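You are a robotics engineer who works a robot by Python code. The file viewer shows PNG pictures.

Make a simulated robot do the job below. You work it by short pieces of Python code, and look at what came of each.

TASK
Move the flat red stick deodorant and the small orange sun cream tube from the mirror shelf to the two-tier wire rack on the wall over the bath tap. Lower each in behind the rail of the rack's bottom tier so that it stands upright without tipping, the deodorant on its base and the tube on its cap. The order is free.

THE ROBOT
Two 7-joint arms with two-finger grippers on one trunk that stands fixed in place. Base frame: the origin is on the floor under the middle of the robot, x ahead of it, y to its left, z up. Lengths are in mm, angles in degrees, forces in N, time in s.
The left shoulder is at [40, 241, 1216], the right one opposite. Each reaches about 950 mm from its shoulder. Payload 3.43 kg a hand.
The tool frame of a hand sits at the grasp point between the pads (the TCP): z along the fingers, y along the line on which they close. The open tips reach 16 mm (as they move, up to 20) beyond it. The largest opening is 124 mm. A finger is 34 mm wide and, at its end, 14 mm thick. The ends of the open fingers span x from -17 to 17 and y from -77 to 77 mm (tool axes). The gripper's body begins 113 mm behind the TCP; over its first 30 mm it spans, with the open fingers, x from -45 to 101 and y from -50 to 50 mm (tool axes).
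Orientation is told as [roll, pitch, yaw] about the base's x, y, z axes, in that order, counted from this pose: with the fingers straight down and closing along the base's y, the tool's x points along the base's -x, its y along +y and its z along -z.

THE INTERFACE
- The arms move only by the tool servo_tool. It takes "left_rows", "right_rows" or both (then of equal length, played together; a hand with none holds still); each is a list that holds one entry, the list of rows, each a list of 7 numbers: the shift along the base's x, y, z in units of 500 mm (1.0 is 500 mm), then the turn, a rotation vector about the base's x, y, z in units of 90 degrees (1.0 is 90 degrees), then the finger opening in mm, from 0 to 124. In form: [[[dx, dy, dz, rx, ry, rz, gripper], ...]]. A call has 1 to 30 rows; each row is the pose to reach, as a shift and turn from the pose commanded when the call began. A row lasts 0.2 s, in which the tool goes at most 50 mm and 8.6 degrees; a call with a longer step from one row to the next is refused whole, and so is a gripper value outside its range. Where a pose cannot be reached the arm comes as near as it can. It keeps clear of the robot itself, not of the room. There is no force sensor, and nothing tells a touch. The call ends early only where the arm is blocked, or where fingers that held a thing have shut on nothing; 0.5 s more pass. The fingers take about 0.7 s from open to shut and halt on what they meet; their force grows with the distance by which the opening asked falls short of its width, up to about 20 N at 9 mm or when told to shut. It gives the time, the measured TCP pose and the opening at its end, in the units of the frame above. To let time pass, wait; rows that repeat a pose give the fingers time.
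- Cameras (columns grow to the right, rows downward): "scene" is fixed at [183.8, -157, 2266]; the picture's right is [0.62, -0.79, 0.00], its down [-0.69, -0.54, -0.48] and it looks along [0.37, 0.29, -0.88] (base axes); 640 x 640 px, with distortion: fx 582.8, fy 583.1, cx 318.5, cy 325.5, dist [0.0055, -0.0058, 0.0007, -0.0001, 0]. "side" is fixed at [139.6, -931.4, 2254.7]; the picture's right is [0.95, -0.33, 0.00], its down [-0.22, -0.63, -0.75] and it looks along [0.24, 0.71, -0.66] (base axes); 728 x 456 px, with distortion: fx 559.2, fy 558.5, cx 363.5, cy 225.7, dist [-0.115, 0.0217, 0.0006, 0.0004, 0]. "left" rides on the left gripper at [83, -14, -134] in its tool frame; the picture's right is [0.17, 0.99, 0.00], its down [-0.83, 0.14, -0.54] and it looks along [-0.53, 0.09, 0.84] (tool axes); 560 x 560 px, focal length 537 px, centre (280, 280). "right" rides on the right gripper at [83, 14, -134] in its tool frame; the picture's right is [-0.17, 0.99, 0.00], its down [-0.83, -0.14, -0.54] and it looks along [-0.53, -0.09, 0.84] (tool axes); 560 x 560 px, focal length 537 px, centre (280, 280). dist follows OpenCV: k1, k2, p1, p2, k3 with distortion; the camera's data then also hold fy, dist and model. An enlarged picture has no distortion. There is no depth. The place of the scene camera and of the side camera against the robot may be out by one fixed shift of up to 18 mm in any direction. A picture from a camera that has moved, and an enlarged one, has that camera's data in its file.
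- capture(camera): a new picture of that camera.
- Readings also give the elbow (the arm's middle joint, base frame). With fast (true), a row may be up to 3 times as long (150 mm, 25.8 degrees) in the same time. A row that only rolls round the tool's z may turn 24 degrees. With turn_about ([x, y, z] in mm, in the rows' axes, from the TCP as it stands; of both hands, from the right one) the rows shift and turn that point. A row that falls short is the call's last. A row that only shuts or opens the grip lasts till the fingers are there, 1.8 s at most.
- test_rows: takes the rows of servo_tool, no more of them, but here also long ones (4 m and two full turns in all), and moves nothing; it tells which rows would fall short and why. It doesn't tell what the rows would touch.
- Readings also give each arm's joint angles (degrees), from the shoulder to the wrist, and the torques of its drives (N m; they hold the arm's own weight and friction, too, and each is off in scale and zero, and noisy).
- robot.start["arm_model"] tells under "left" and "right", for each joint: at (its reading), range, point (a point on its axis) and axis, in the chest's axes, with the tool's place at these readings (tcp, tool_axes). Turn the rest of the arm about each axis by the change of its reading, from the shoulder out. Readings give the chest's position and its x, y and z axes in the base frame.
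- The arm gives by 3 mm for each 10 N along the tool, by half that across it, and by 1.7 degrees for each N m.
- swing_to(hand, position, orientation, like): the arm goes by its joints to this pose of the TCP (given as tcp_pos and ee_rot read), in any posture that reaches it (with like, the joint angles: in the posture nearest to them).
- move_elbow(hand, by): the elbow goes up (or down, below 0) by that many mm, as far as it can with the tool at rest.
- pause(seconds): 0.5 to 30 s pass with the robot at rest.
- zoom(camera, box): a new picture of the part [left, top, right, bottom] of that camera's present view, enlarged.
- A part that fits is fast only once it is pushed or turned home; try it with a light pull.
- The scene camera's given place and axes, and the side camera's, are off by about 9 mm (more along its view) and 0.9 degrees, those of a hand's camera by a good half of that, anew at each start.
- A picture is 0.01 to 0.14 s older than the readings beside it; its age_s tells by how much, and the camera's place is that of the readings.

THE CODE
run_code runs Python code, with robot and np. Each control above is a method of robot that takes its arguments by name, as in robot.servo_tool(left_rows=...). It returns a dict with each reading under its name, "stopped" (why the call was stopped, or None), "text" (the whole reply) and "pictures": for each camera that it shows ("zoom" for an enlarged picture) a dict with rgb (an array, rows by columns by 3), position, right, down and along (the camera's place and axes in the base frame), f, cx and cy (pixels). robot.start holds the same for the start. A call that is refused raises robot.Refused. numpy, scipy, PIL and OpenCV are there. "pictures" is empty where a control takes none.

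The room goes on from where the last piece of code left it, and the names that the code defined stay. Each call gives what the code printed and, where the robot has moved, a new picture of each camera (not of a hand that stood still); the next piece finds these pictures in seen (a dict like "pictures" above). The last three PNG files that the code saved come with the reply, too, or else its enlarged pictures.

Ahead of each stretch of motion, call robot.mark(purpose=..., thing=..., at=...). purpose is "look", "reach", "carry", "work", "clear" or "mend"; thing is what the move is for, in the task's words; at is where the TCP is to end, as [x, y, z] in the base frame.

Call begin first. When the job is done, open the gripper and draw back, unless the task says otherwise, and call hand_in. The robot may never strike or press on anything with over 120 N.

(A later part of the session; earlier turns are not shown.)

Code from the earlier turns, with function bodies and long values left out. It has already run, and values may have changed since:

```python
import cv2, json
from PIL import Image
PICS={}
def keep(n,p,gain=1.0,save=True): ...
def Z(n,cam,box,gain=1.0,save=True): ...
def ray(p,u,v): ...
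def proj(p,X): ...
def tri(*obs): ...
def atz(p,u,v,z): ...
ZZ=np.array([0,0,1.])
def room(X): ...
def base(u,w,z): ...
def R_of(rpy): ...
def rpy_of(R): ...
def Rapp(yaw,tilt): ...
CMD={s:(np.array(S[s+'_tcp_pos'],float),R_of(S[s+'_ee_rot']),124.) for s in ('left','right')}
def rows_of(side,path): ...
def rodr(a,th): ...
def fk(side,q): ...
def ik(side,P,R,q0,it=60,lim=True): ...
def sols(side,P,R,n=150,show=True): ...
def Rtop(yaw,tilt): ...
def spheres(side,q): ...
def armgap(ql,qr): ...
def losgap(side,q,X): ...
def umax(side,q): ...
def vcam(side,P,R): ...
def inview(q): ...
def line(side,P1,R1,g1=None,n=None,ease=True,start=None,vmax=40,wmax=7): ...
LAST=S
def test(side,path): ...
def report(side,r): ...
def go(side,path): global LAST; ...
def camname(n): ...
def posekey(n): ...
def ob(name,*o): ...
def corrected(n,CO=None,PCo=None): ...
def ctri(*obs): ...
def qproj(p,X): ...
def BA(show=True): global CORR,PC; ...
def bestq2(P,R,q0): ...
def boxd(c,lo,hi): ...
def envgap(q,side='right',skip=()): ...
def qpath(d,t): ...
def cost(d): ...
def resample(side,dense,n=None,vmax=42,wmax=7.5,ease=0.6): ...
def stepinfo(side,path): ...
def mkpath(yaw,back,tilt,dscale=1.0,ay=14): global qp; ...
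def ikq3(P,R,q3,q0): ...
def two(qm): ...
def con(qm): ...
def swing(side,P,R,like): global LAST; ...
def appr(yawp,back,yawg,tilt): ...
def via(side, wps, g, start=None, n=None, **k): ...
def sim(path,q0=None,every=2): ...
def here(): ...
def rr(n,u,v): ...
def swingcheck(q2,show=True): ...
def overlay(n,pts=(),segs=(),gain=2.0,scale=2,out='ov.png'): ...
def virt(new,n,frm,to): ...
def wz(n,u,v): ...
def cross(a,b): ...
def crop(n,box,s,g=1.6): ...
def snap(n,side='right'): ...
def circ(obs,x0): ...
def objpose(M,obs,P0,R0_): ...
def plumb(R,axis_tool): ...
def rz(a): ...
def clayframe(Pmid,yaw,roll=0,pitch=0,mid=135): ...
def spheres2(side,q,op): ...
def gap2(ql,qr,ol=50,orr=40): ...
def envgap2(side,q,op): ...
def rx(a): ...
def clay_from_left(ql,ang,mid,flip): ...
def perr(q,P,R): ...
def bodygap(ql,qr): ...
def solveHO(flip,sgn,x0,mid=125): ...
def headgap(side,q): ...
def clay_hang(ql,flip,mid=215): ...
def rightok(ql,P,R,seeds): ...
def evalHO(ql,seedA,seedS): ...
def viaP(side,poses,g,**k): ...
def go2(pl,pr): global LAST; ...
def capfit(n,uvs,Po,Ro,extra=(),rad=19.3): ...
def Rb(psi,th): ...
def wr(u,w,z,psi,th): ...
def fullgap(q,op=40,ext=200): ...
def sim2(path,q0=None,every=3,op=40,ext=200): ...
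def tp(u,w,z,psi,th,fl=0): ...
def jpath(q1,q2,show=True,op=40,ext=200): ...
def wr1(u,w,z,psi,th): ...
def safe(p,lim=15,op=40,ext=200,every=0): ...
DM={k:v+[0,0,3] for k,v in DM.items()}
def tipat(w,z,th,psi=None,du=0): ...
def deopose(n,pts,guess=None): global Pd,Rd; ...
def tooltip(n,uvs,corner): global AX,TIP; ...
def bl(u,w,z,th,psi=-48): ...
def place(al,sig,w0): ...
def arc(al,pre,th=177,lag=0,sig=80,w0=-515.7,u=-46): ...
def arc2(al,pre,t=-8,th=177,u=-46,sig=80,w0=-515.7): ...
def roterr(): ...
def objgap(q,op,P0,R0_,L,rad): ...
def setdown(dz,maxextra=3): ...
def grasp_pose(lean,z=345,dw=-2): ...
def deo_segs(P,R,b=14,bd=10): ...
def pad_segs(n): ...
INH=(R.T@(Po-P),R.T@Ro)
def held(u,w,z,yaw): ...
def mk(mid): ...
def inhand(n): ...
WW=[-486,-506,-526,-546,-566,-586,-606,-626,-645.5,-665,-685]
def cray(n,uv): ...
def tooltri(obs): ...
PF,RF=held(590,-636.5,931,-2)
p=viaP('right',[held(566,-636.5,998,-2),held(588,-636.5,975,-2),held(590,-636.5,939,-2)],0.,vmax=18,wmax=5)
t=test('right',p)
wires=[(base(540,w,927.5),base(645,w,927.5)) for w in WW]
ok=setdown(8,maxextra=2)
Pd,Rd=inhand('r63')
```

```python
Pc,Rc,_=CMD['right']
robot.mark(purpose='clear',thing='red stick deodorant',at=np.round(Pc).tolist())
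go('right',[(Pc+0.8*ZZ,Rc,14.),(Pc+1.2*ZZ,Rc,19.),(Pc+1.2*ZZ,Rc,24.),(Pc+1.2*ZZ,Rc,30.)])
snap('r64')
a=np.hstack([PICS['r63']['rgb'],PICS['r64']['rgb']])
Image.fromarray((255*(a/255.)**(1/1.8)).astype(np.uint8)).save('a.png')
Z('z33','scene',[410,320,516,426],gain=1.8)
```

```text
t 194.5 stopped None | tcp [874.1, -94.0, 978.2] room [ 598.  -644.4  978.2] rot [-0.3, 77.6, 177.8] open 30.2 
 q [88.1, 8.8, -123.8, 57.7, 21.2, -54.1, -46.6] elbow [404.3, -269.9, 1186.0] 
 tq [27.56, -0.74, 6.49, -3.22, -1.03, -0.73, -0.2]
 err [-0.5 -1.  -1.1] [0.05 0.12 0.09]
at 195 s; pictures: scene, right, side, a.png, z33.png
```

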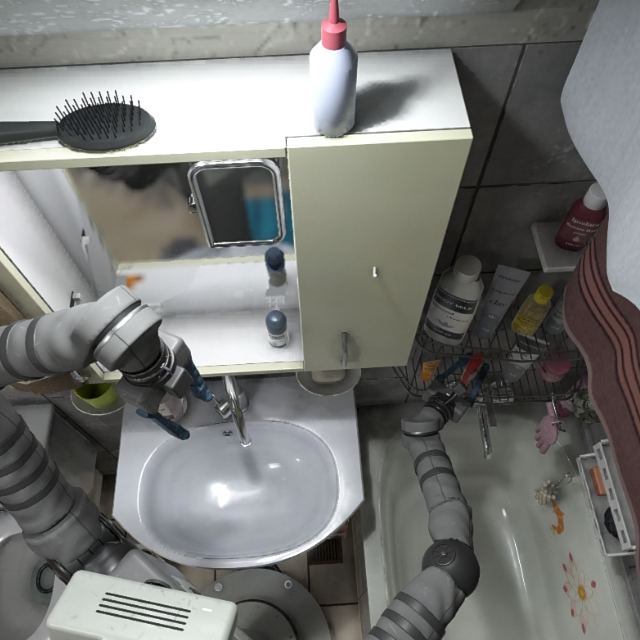

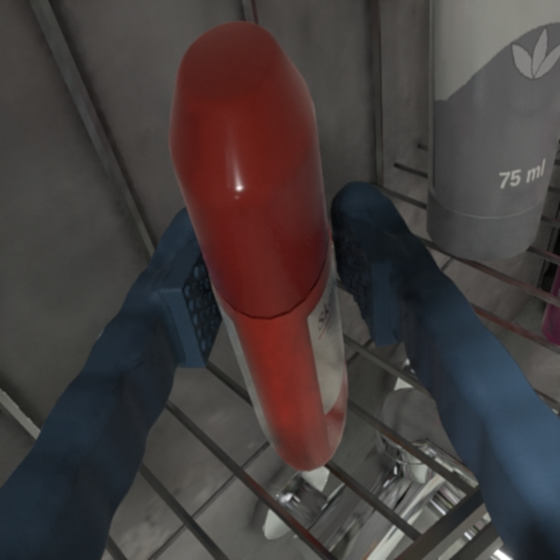

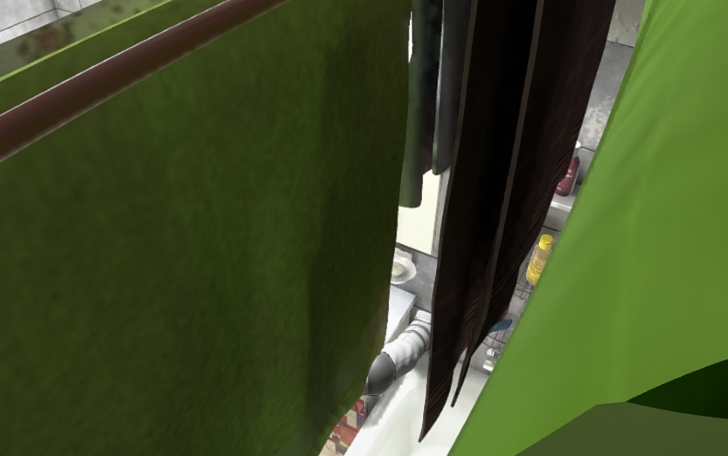

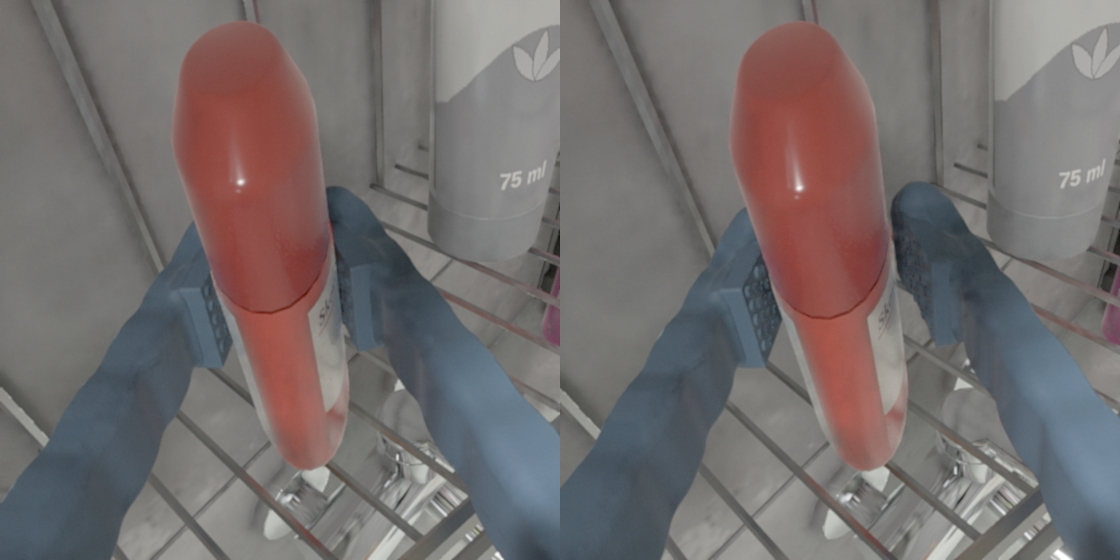

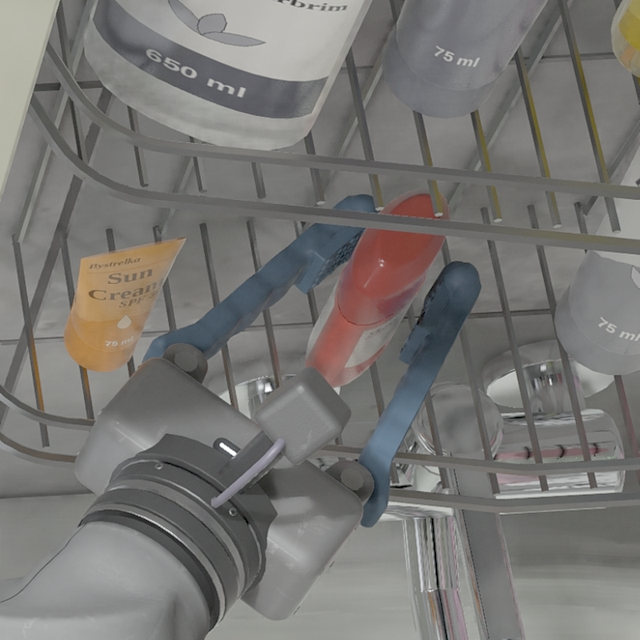

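```python
Pc,Rc,_=CMD['right'];h=Rc[:,2]*np.array([1,1,0]);h/=np.linalg.norm(h)
Pend=Pc-185*h+70*ZZ
robot.mark(purpose='clear',thing='red stick deodorant',at=np.round(Pend).tolist())
go('right',[(Pc,Rc,43.)])
p=viaP('right',[(Pc-25*h+13*ZZ,Rc),(Pc-70*h+36*ZZ,Rc),(Pend,Rc)],43.,vmax=24)
print(sim2(p,every=3,op=43,ext=0));t=test('right',p)
if 'every row' in t['text'] and LAST['right_opening']>41: go('right',p)
snap('r65')
Image.fromarray((255*(cv2.resize(PICS['r65']['rgb'],None,fx=2,fy=2,interpolation=cv2.INTER_CUBIC)/255.)**(1/1.7)).astype(np.uint8)).save('a.png')
Z('z34','scene',[410,320,516,426],gain=1.8)
Z('z35','scene',[390,230,600,440],gain=1.6)
```

```text
t 195.3 stopped None | tcp [874.2, -92.8, 979.7] room [ 598.9 -643.6  979.7] rot [-0.3, 77.6, 177.8] open 43.3 
 q [88.2, 8.8, -123.8, 57.8, 21.3, -54.2, -46.7] elbow [404.0, -270.5, 1186.6] 
 tq [27.48, -0.54, 6.56, -3.5, -1.03, -0.78, -0.17]
 err [-0.4  0.2  0.4] [0.05 0.12 0.09]
0 tip [ 595. -640.  982.] [  89.   10. -124.   60.   22.  -56.  -46.] 0.0 (-17, 'lowtier') elb [ 124. -475. 1190.]
3 tip [ 556. -604. 1010.] [  93.   16. -121.   79.   26.  -69.  -44.] 0.0 (14, 'lowtier') elb [  93. -502. 1220.]
6 tip [ 510. -561. 1033.] [  96.   22. -119.   95.   31.  -83.  -41.] 0.0 (43, 'lowtier') elb [  64. -521. 1237.]
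9 tip [ 469. -522. 1048.] [  97.   25. -117.  108.   36.  -95.  -38.] 0.0 (58, 'lowtier') elb [  45. -532. 1242.]
10 tip [ 464. -518. 1049.] [  97.   26. -117.  109.   36.  -96.  -37.] 0.0 (59, 'lowtier') elb [  43. -532. 1242.]
(array([  96.77079863,   25.57757541, -117.02082713,  109.37675084,   36.08917147,  -96.20239499,  -37.46898328]), (-17, 'lowtier'))
TEST: every row is in reach
t 198.0 stopped None | tcp [689.7, -87.1, 1050.6] room [ 463.4 -518.2 1050.6] rot [-0.3, 77.6, 177.7] open 43.3 
 q [96.9, 25.5, -117.1, 109.3, 36.2, -95.9, -37.5] elbow [383.9, -373.1, 1242.8] 
 tq [21.58, -0.95, 9.18, -1.33, -1.3, -0.94, -0.12]
 err [-0.  -0.5  1.3] [ 0.05  0.12 -0.01]
at 198 s; pictures: scene, right, side, a.png, z34.png, z35.png
```

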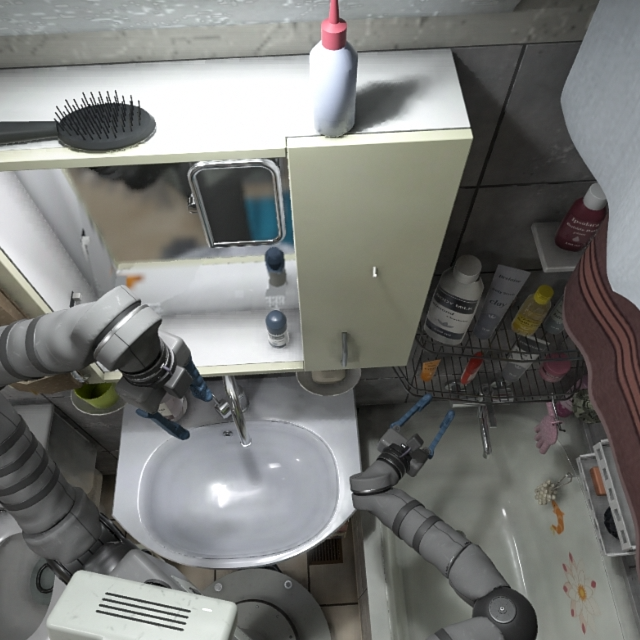

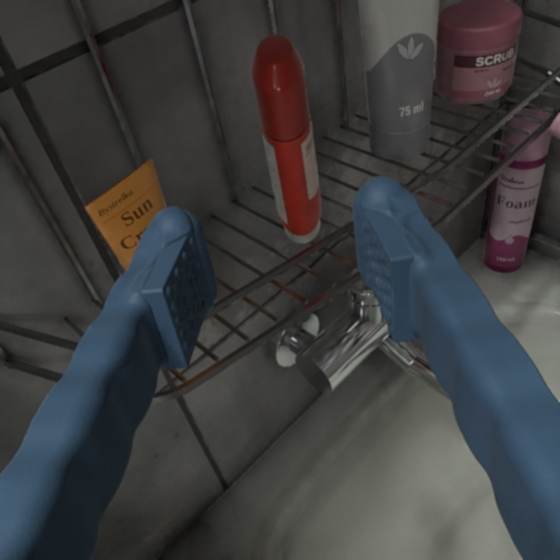

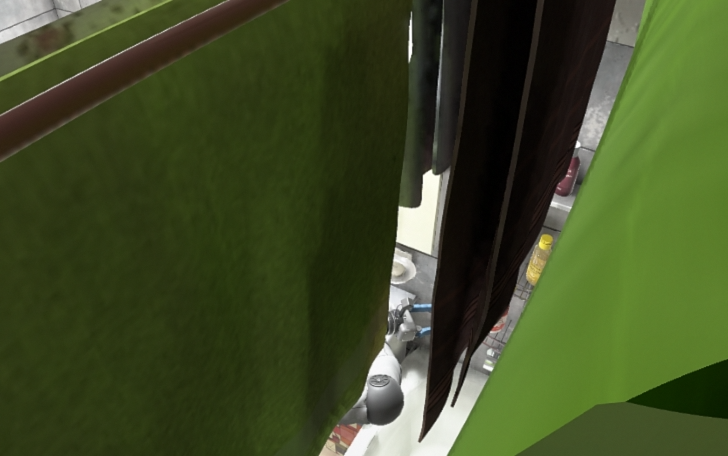

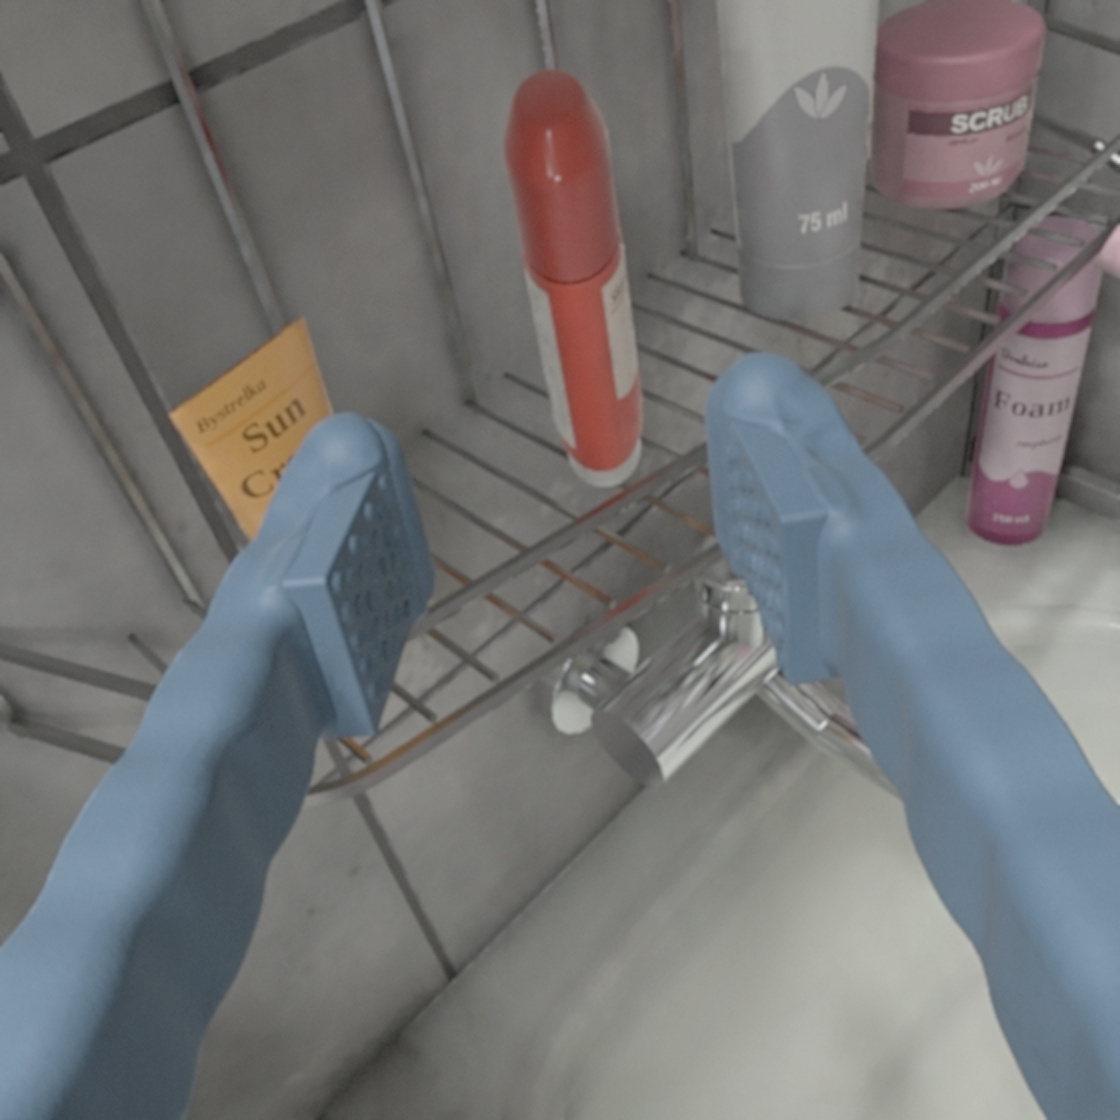

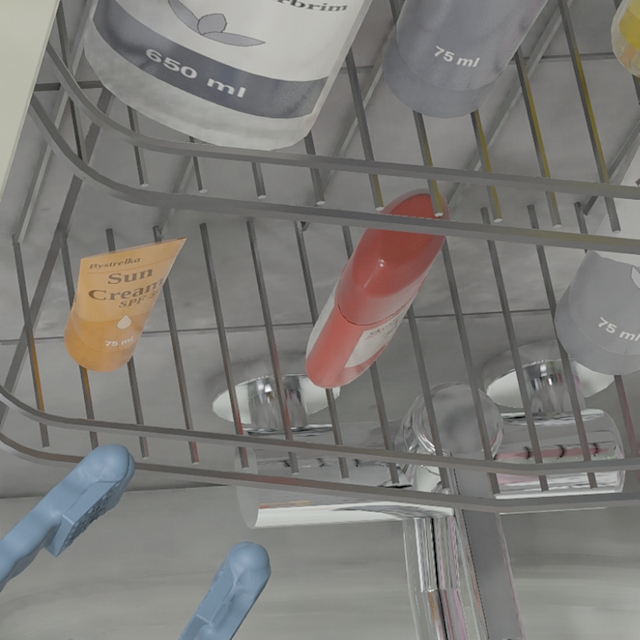

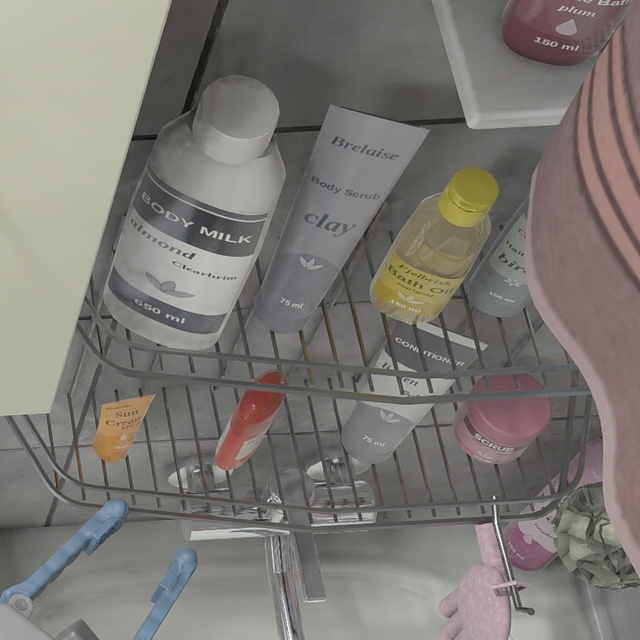

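```python
Pd,Rd=held(590,-636,930,-2);Pd,Rd=Pd+Rd@INH[0],Rd@INH[1]
overlay('r65',[Pd+Rd@DM['top']],deo_segs(Pd,Rd),gain=1.7,scale=2,out='t1.png');overlay('z34',[Pd+Rd@DM['top']],deo_segs(Pd,Rd),gain=1.7,scale=2,out='t2.png')
A=np.array(Image.open('t1.png'))[0:600,300:850];B=np.array(Image.open('t2.png'))[280:880,500:1050]
Pf,Rf=objpose(DM,[('r65','dL',(304,243.5)),('r65','clL',(286,141.5)),('r65','top',(275.5,40)),('r64','clL',(270,318)),('r64','top',(232,55))],Pd,Rd)
print('deodorant base',np.round(room(Pf),1),'tilt',round(np.degrees(np.arccos(Rf[2,2])),1))
now=robot.capture(camera='scene')['pictures']['scene']['rgb'];st=PICS['s_scene']['rgb']
d=np.abs(cv2.GaussianBlur(now,(0,0),1).astype(int)-cv2.GaussianBlur(st,(0,0),1).astype(int)).clip(0,63).astype(np.uint8)*4
Image.fromarray(np.hstack([A,B])).save('b.png')
Image.fromarray(np.hstack([st,now])).save('a.png');Image.fromarray(d).save('d.png')
```

```text
pose delta [-0.53  1.98 -2.19  1.11 -0.55  0.66] rms 2.04
deodorant base [ 590.9 -634.2  927.8] tilt 1.2
at 198 s; pictures: b.png, a.png, d.png
```

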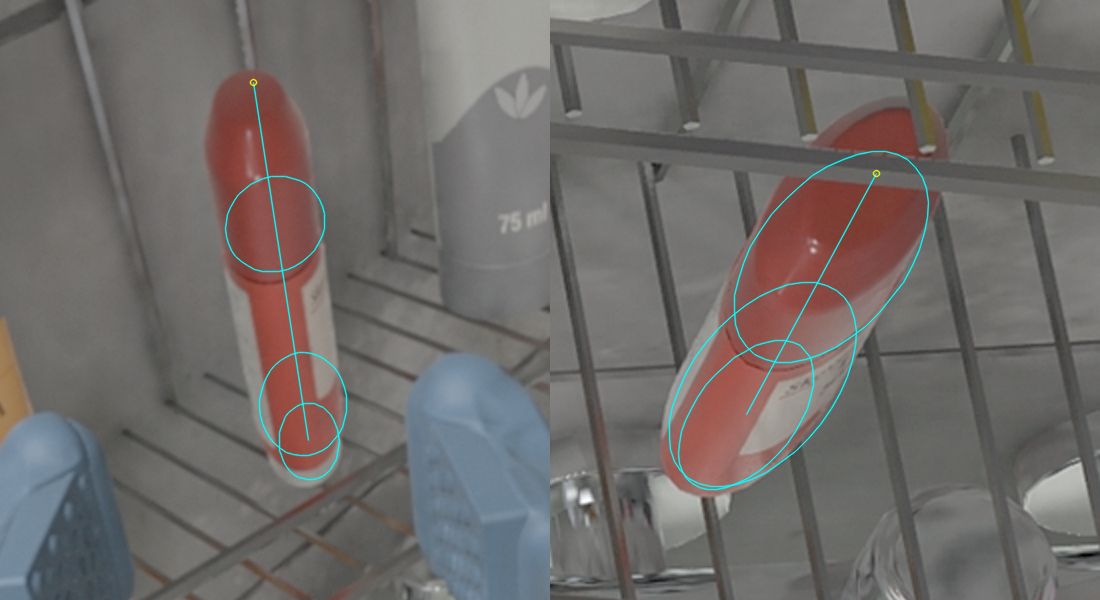

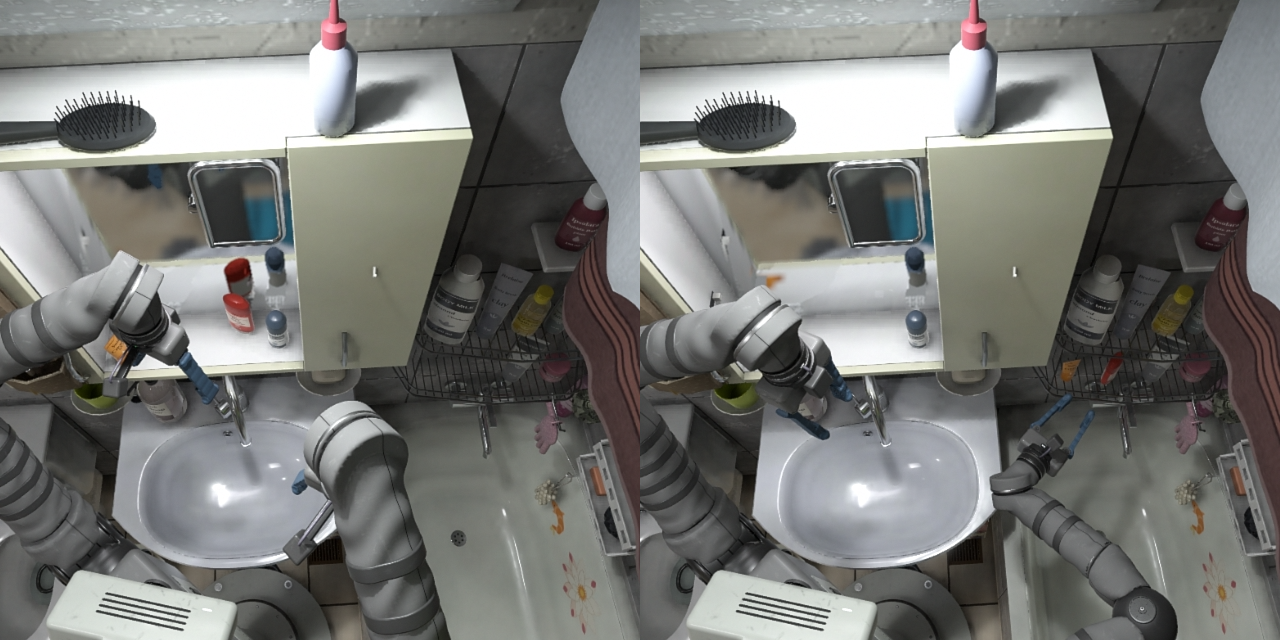

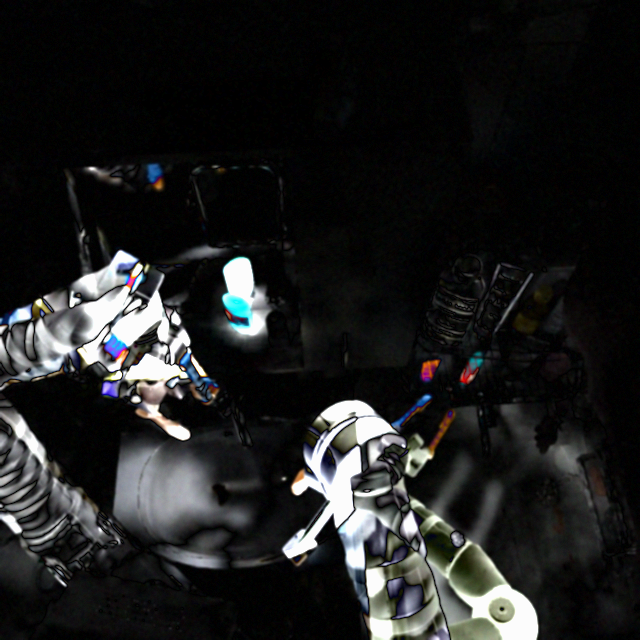

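```python
Z('z36','scene',[70,230,230,390],save=False)
def g(n,gain=1.4,s=560): return cv2.resize((255*(PICS[n]['rgb']/255.)**(1/gain)).astype(np.uint8),(s,s))
Image.fromarray(np.vstack([np.hstack([g('z36'),g('r7'),g('l1')]),np.hstack([g('z8'),g('sc7'),g('r9')])])).save('a.png')
def warp(src,dst):
    a,b=PICS[src],PICS[dst]
    K=lambda p:np.array([[p['f'],0,p['cx']],[0,p['f'],p['cy']],[0,0,1]]);Rm=lambda p:np.array([p['right'],p['down'],p['along']])
    H=K(b)@Rm(b)@Rm(a).T@np.linalg.inv(K(a));return cv2.warpPerspective(a['rgb'],H,b['rgb'].shape[1::-1],flags=cv2.INTER_CUBIC)
w=warp('z2','z35');n=PICS['z35']['rgb'];G=lambda a:(255*(a/255.)**(1/1.5)).astype(np.uint8)
Image.fromarray(np.hstack([G(w),G(n),(np.abs(w.astype(int)-n).clip(0,63)*4).astype(np.uint8)])).save('b.png')
```

```text
at 198 s; pictures: a.png, b.png
```

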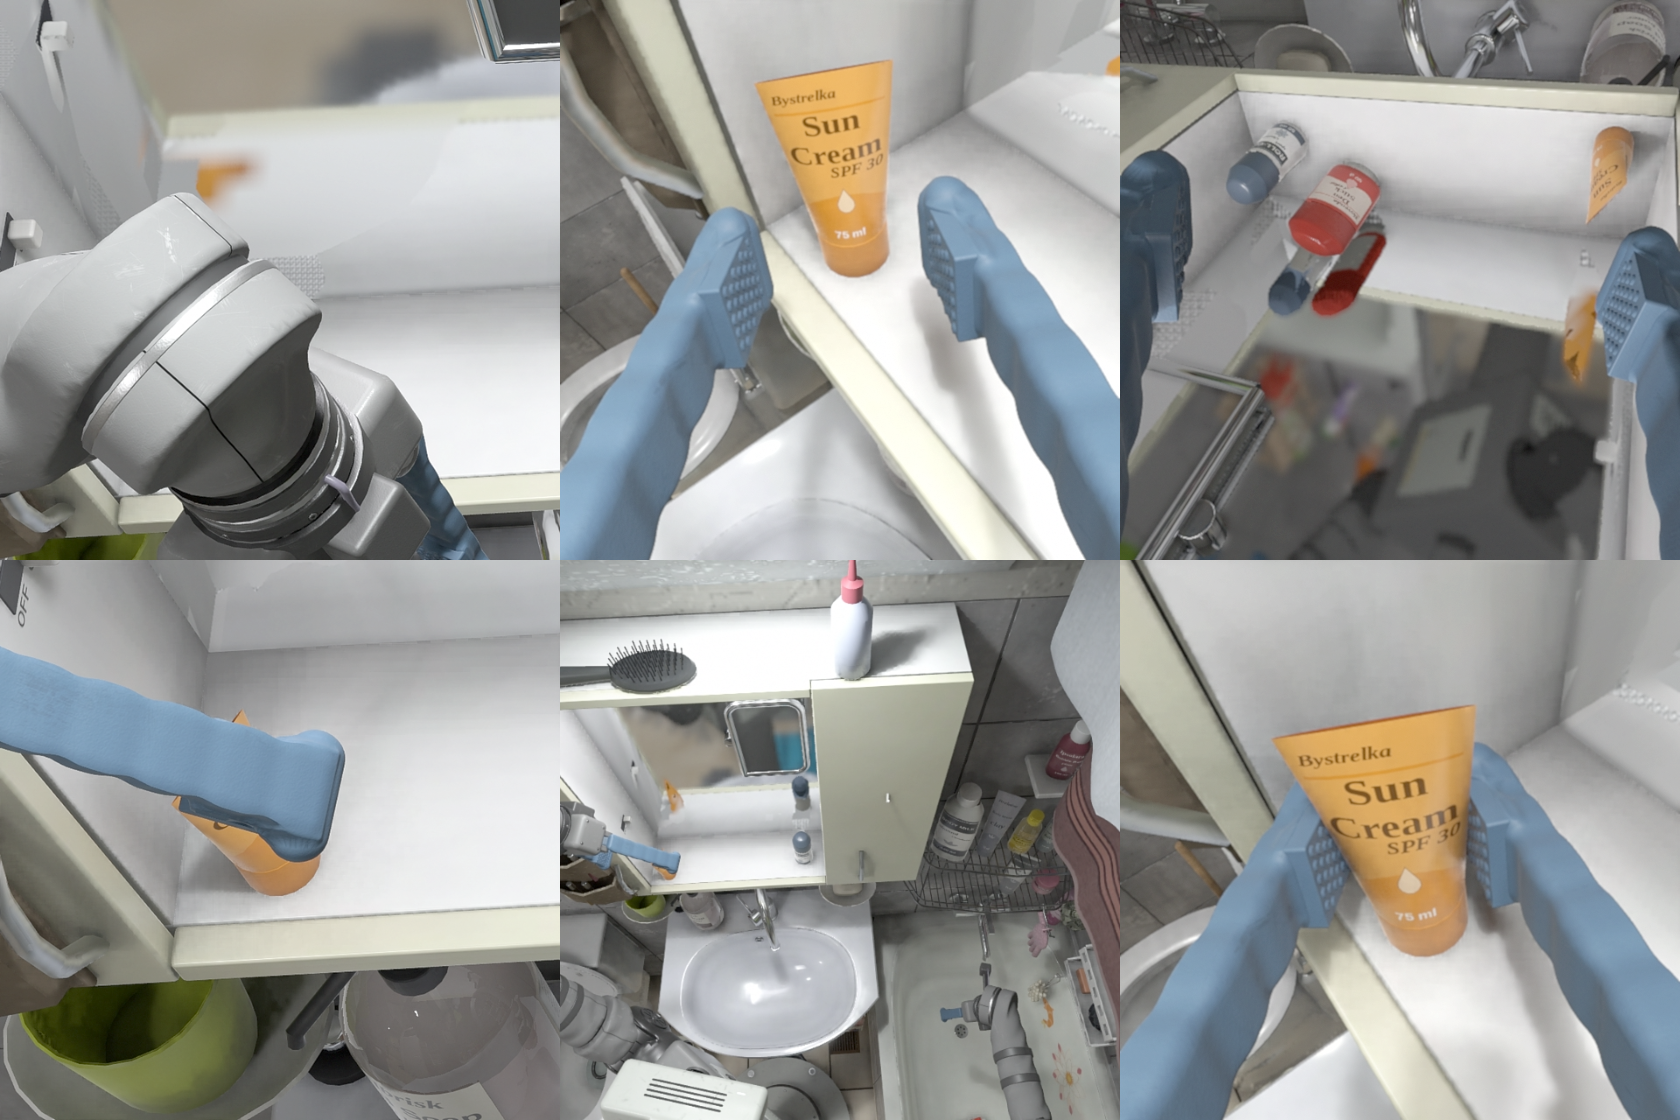

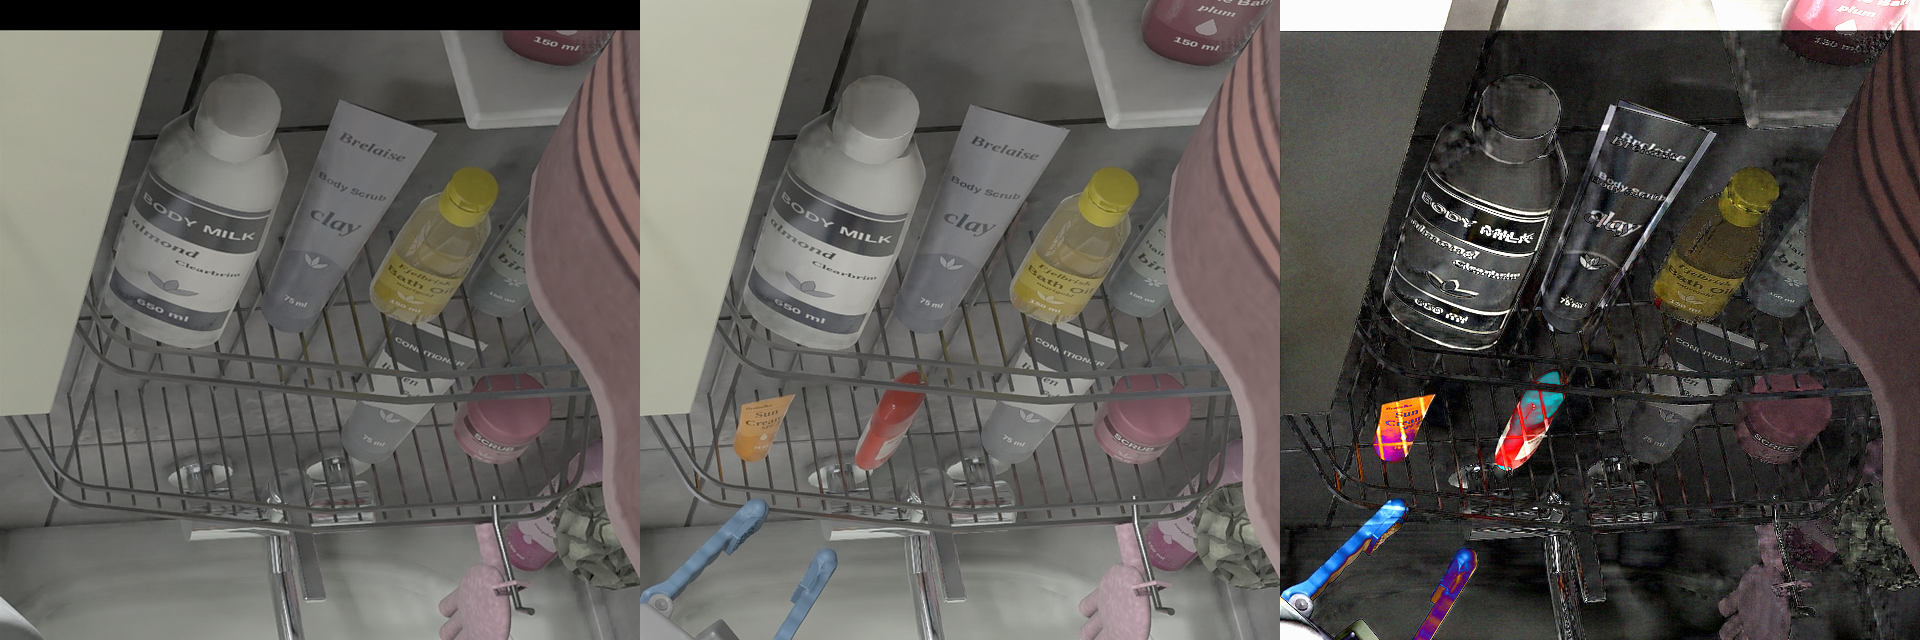

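```python
ref=cv2.cvtColor(warp('z2','z35'),cv2.COLOR_RGB2GRAY);T=ref[272:330,122:205]
for k,pv in PICS.items():
    if k[0]=='z' and np.linalg.norm(np.array(pv['position'])-np.array(PICS['z35']['position']))<1:
        try: im=cv2.cvtColor(warp(k,'z35'),cv2.COLOR_RGB2GRAY)
        except Exception as e: continue
        S=im[262:340,112:215]
        if (S==0).mean()>0.05: continue
        m=cv2.matchTemplate(cv2.resize(S,None,fx=4,fy=4),cv2.resize(T,None,fx=4,fy=4),cv2.TM_CCOEFF_NORMED);_,v,_,l=cv2.minMaxLoc(m)
        print(k,round(v,2),'shift px',np.array(l)/4-10)
print('mm per px',np.linalg.norm(base(570,-540,1200)-PICS['z35']['position'])/PICS['z35']['f'])
print(LAST['left_opening'],LAST['right_opening'])
```

```text
z2 1.0 shift px [0. 0.]
z35 0.96 shift px [-3.    1.25]
mm per px 0.6919407152339707
49.8 43.3
at 198 s; pictures: none, as the robot has not moved
```

Request:
hand_in()

```text
Handed in.
```

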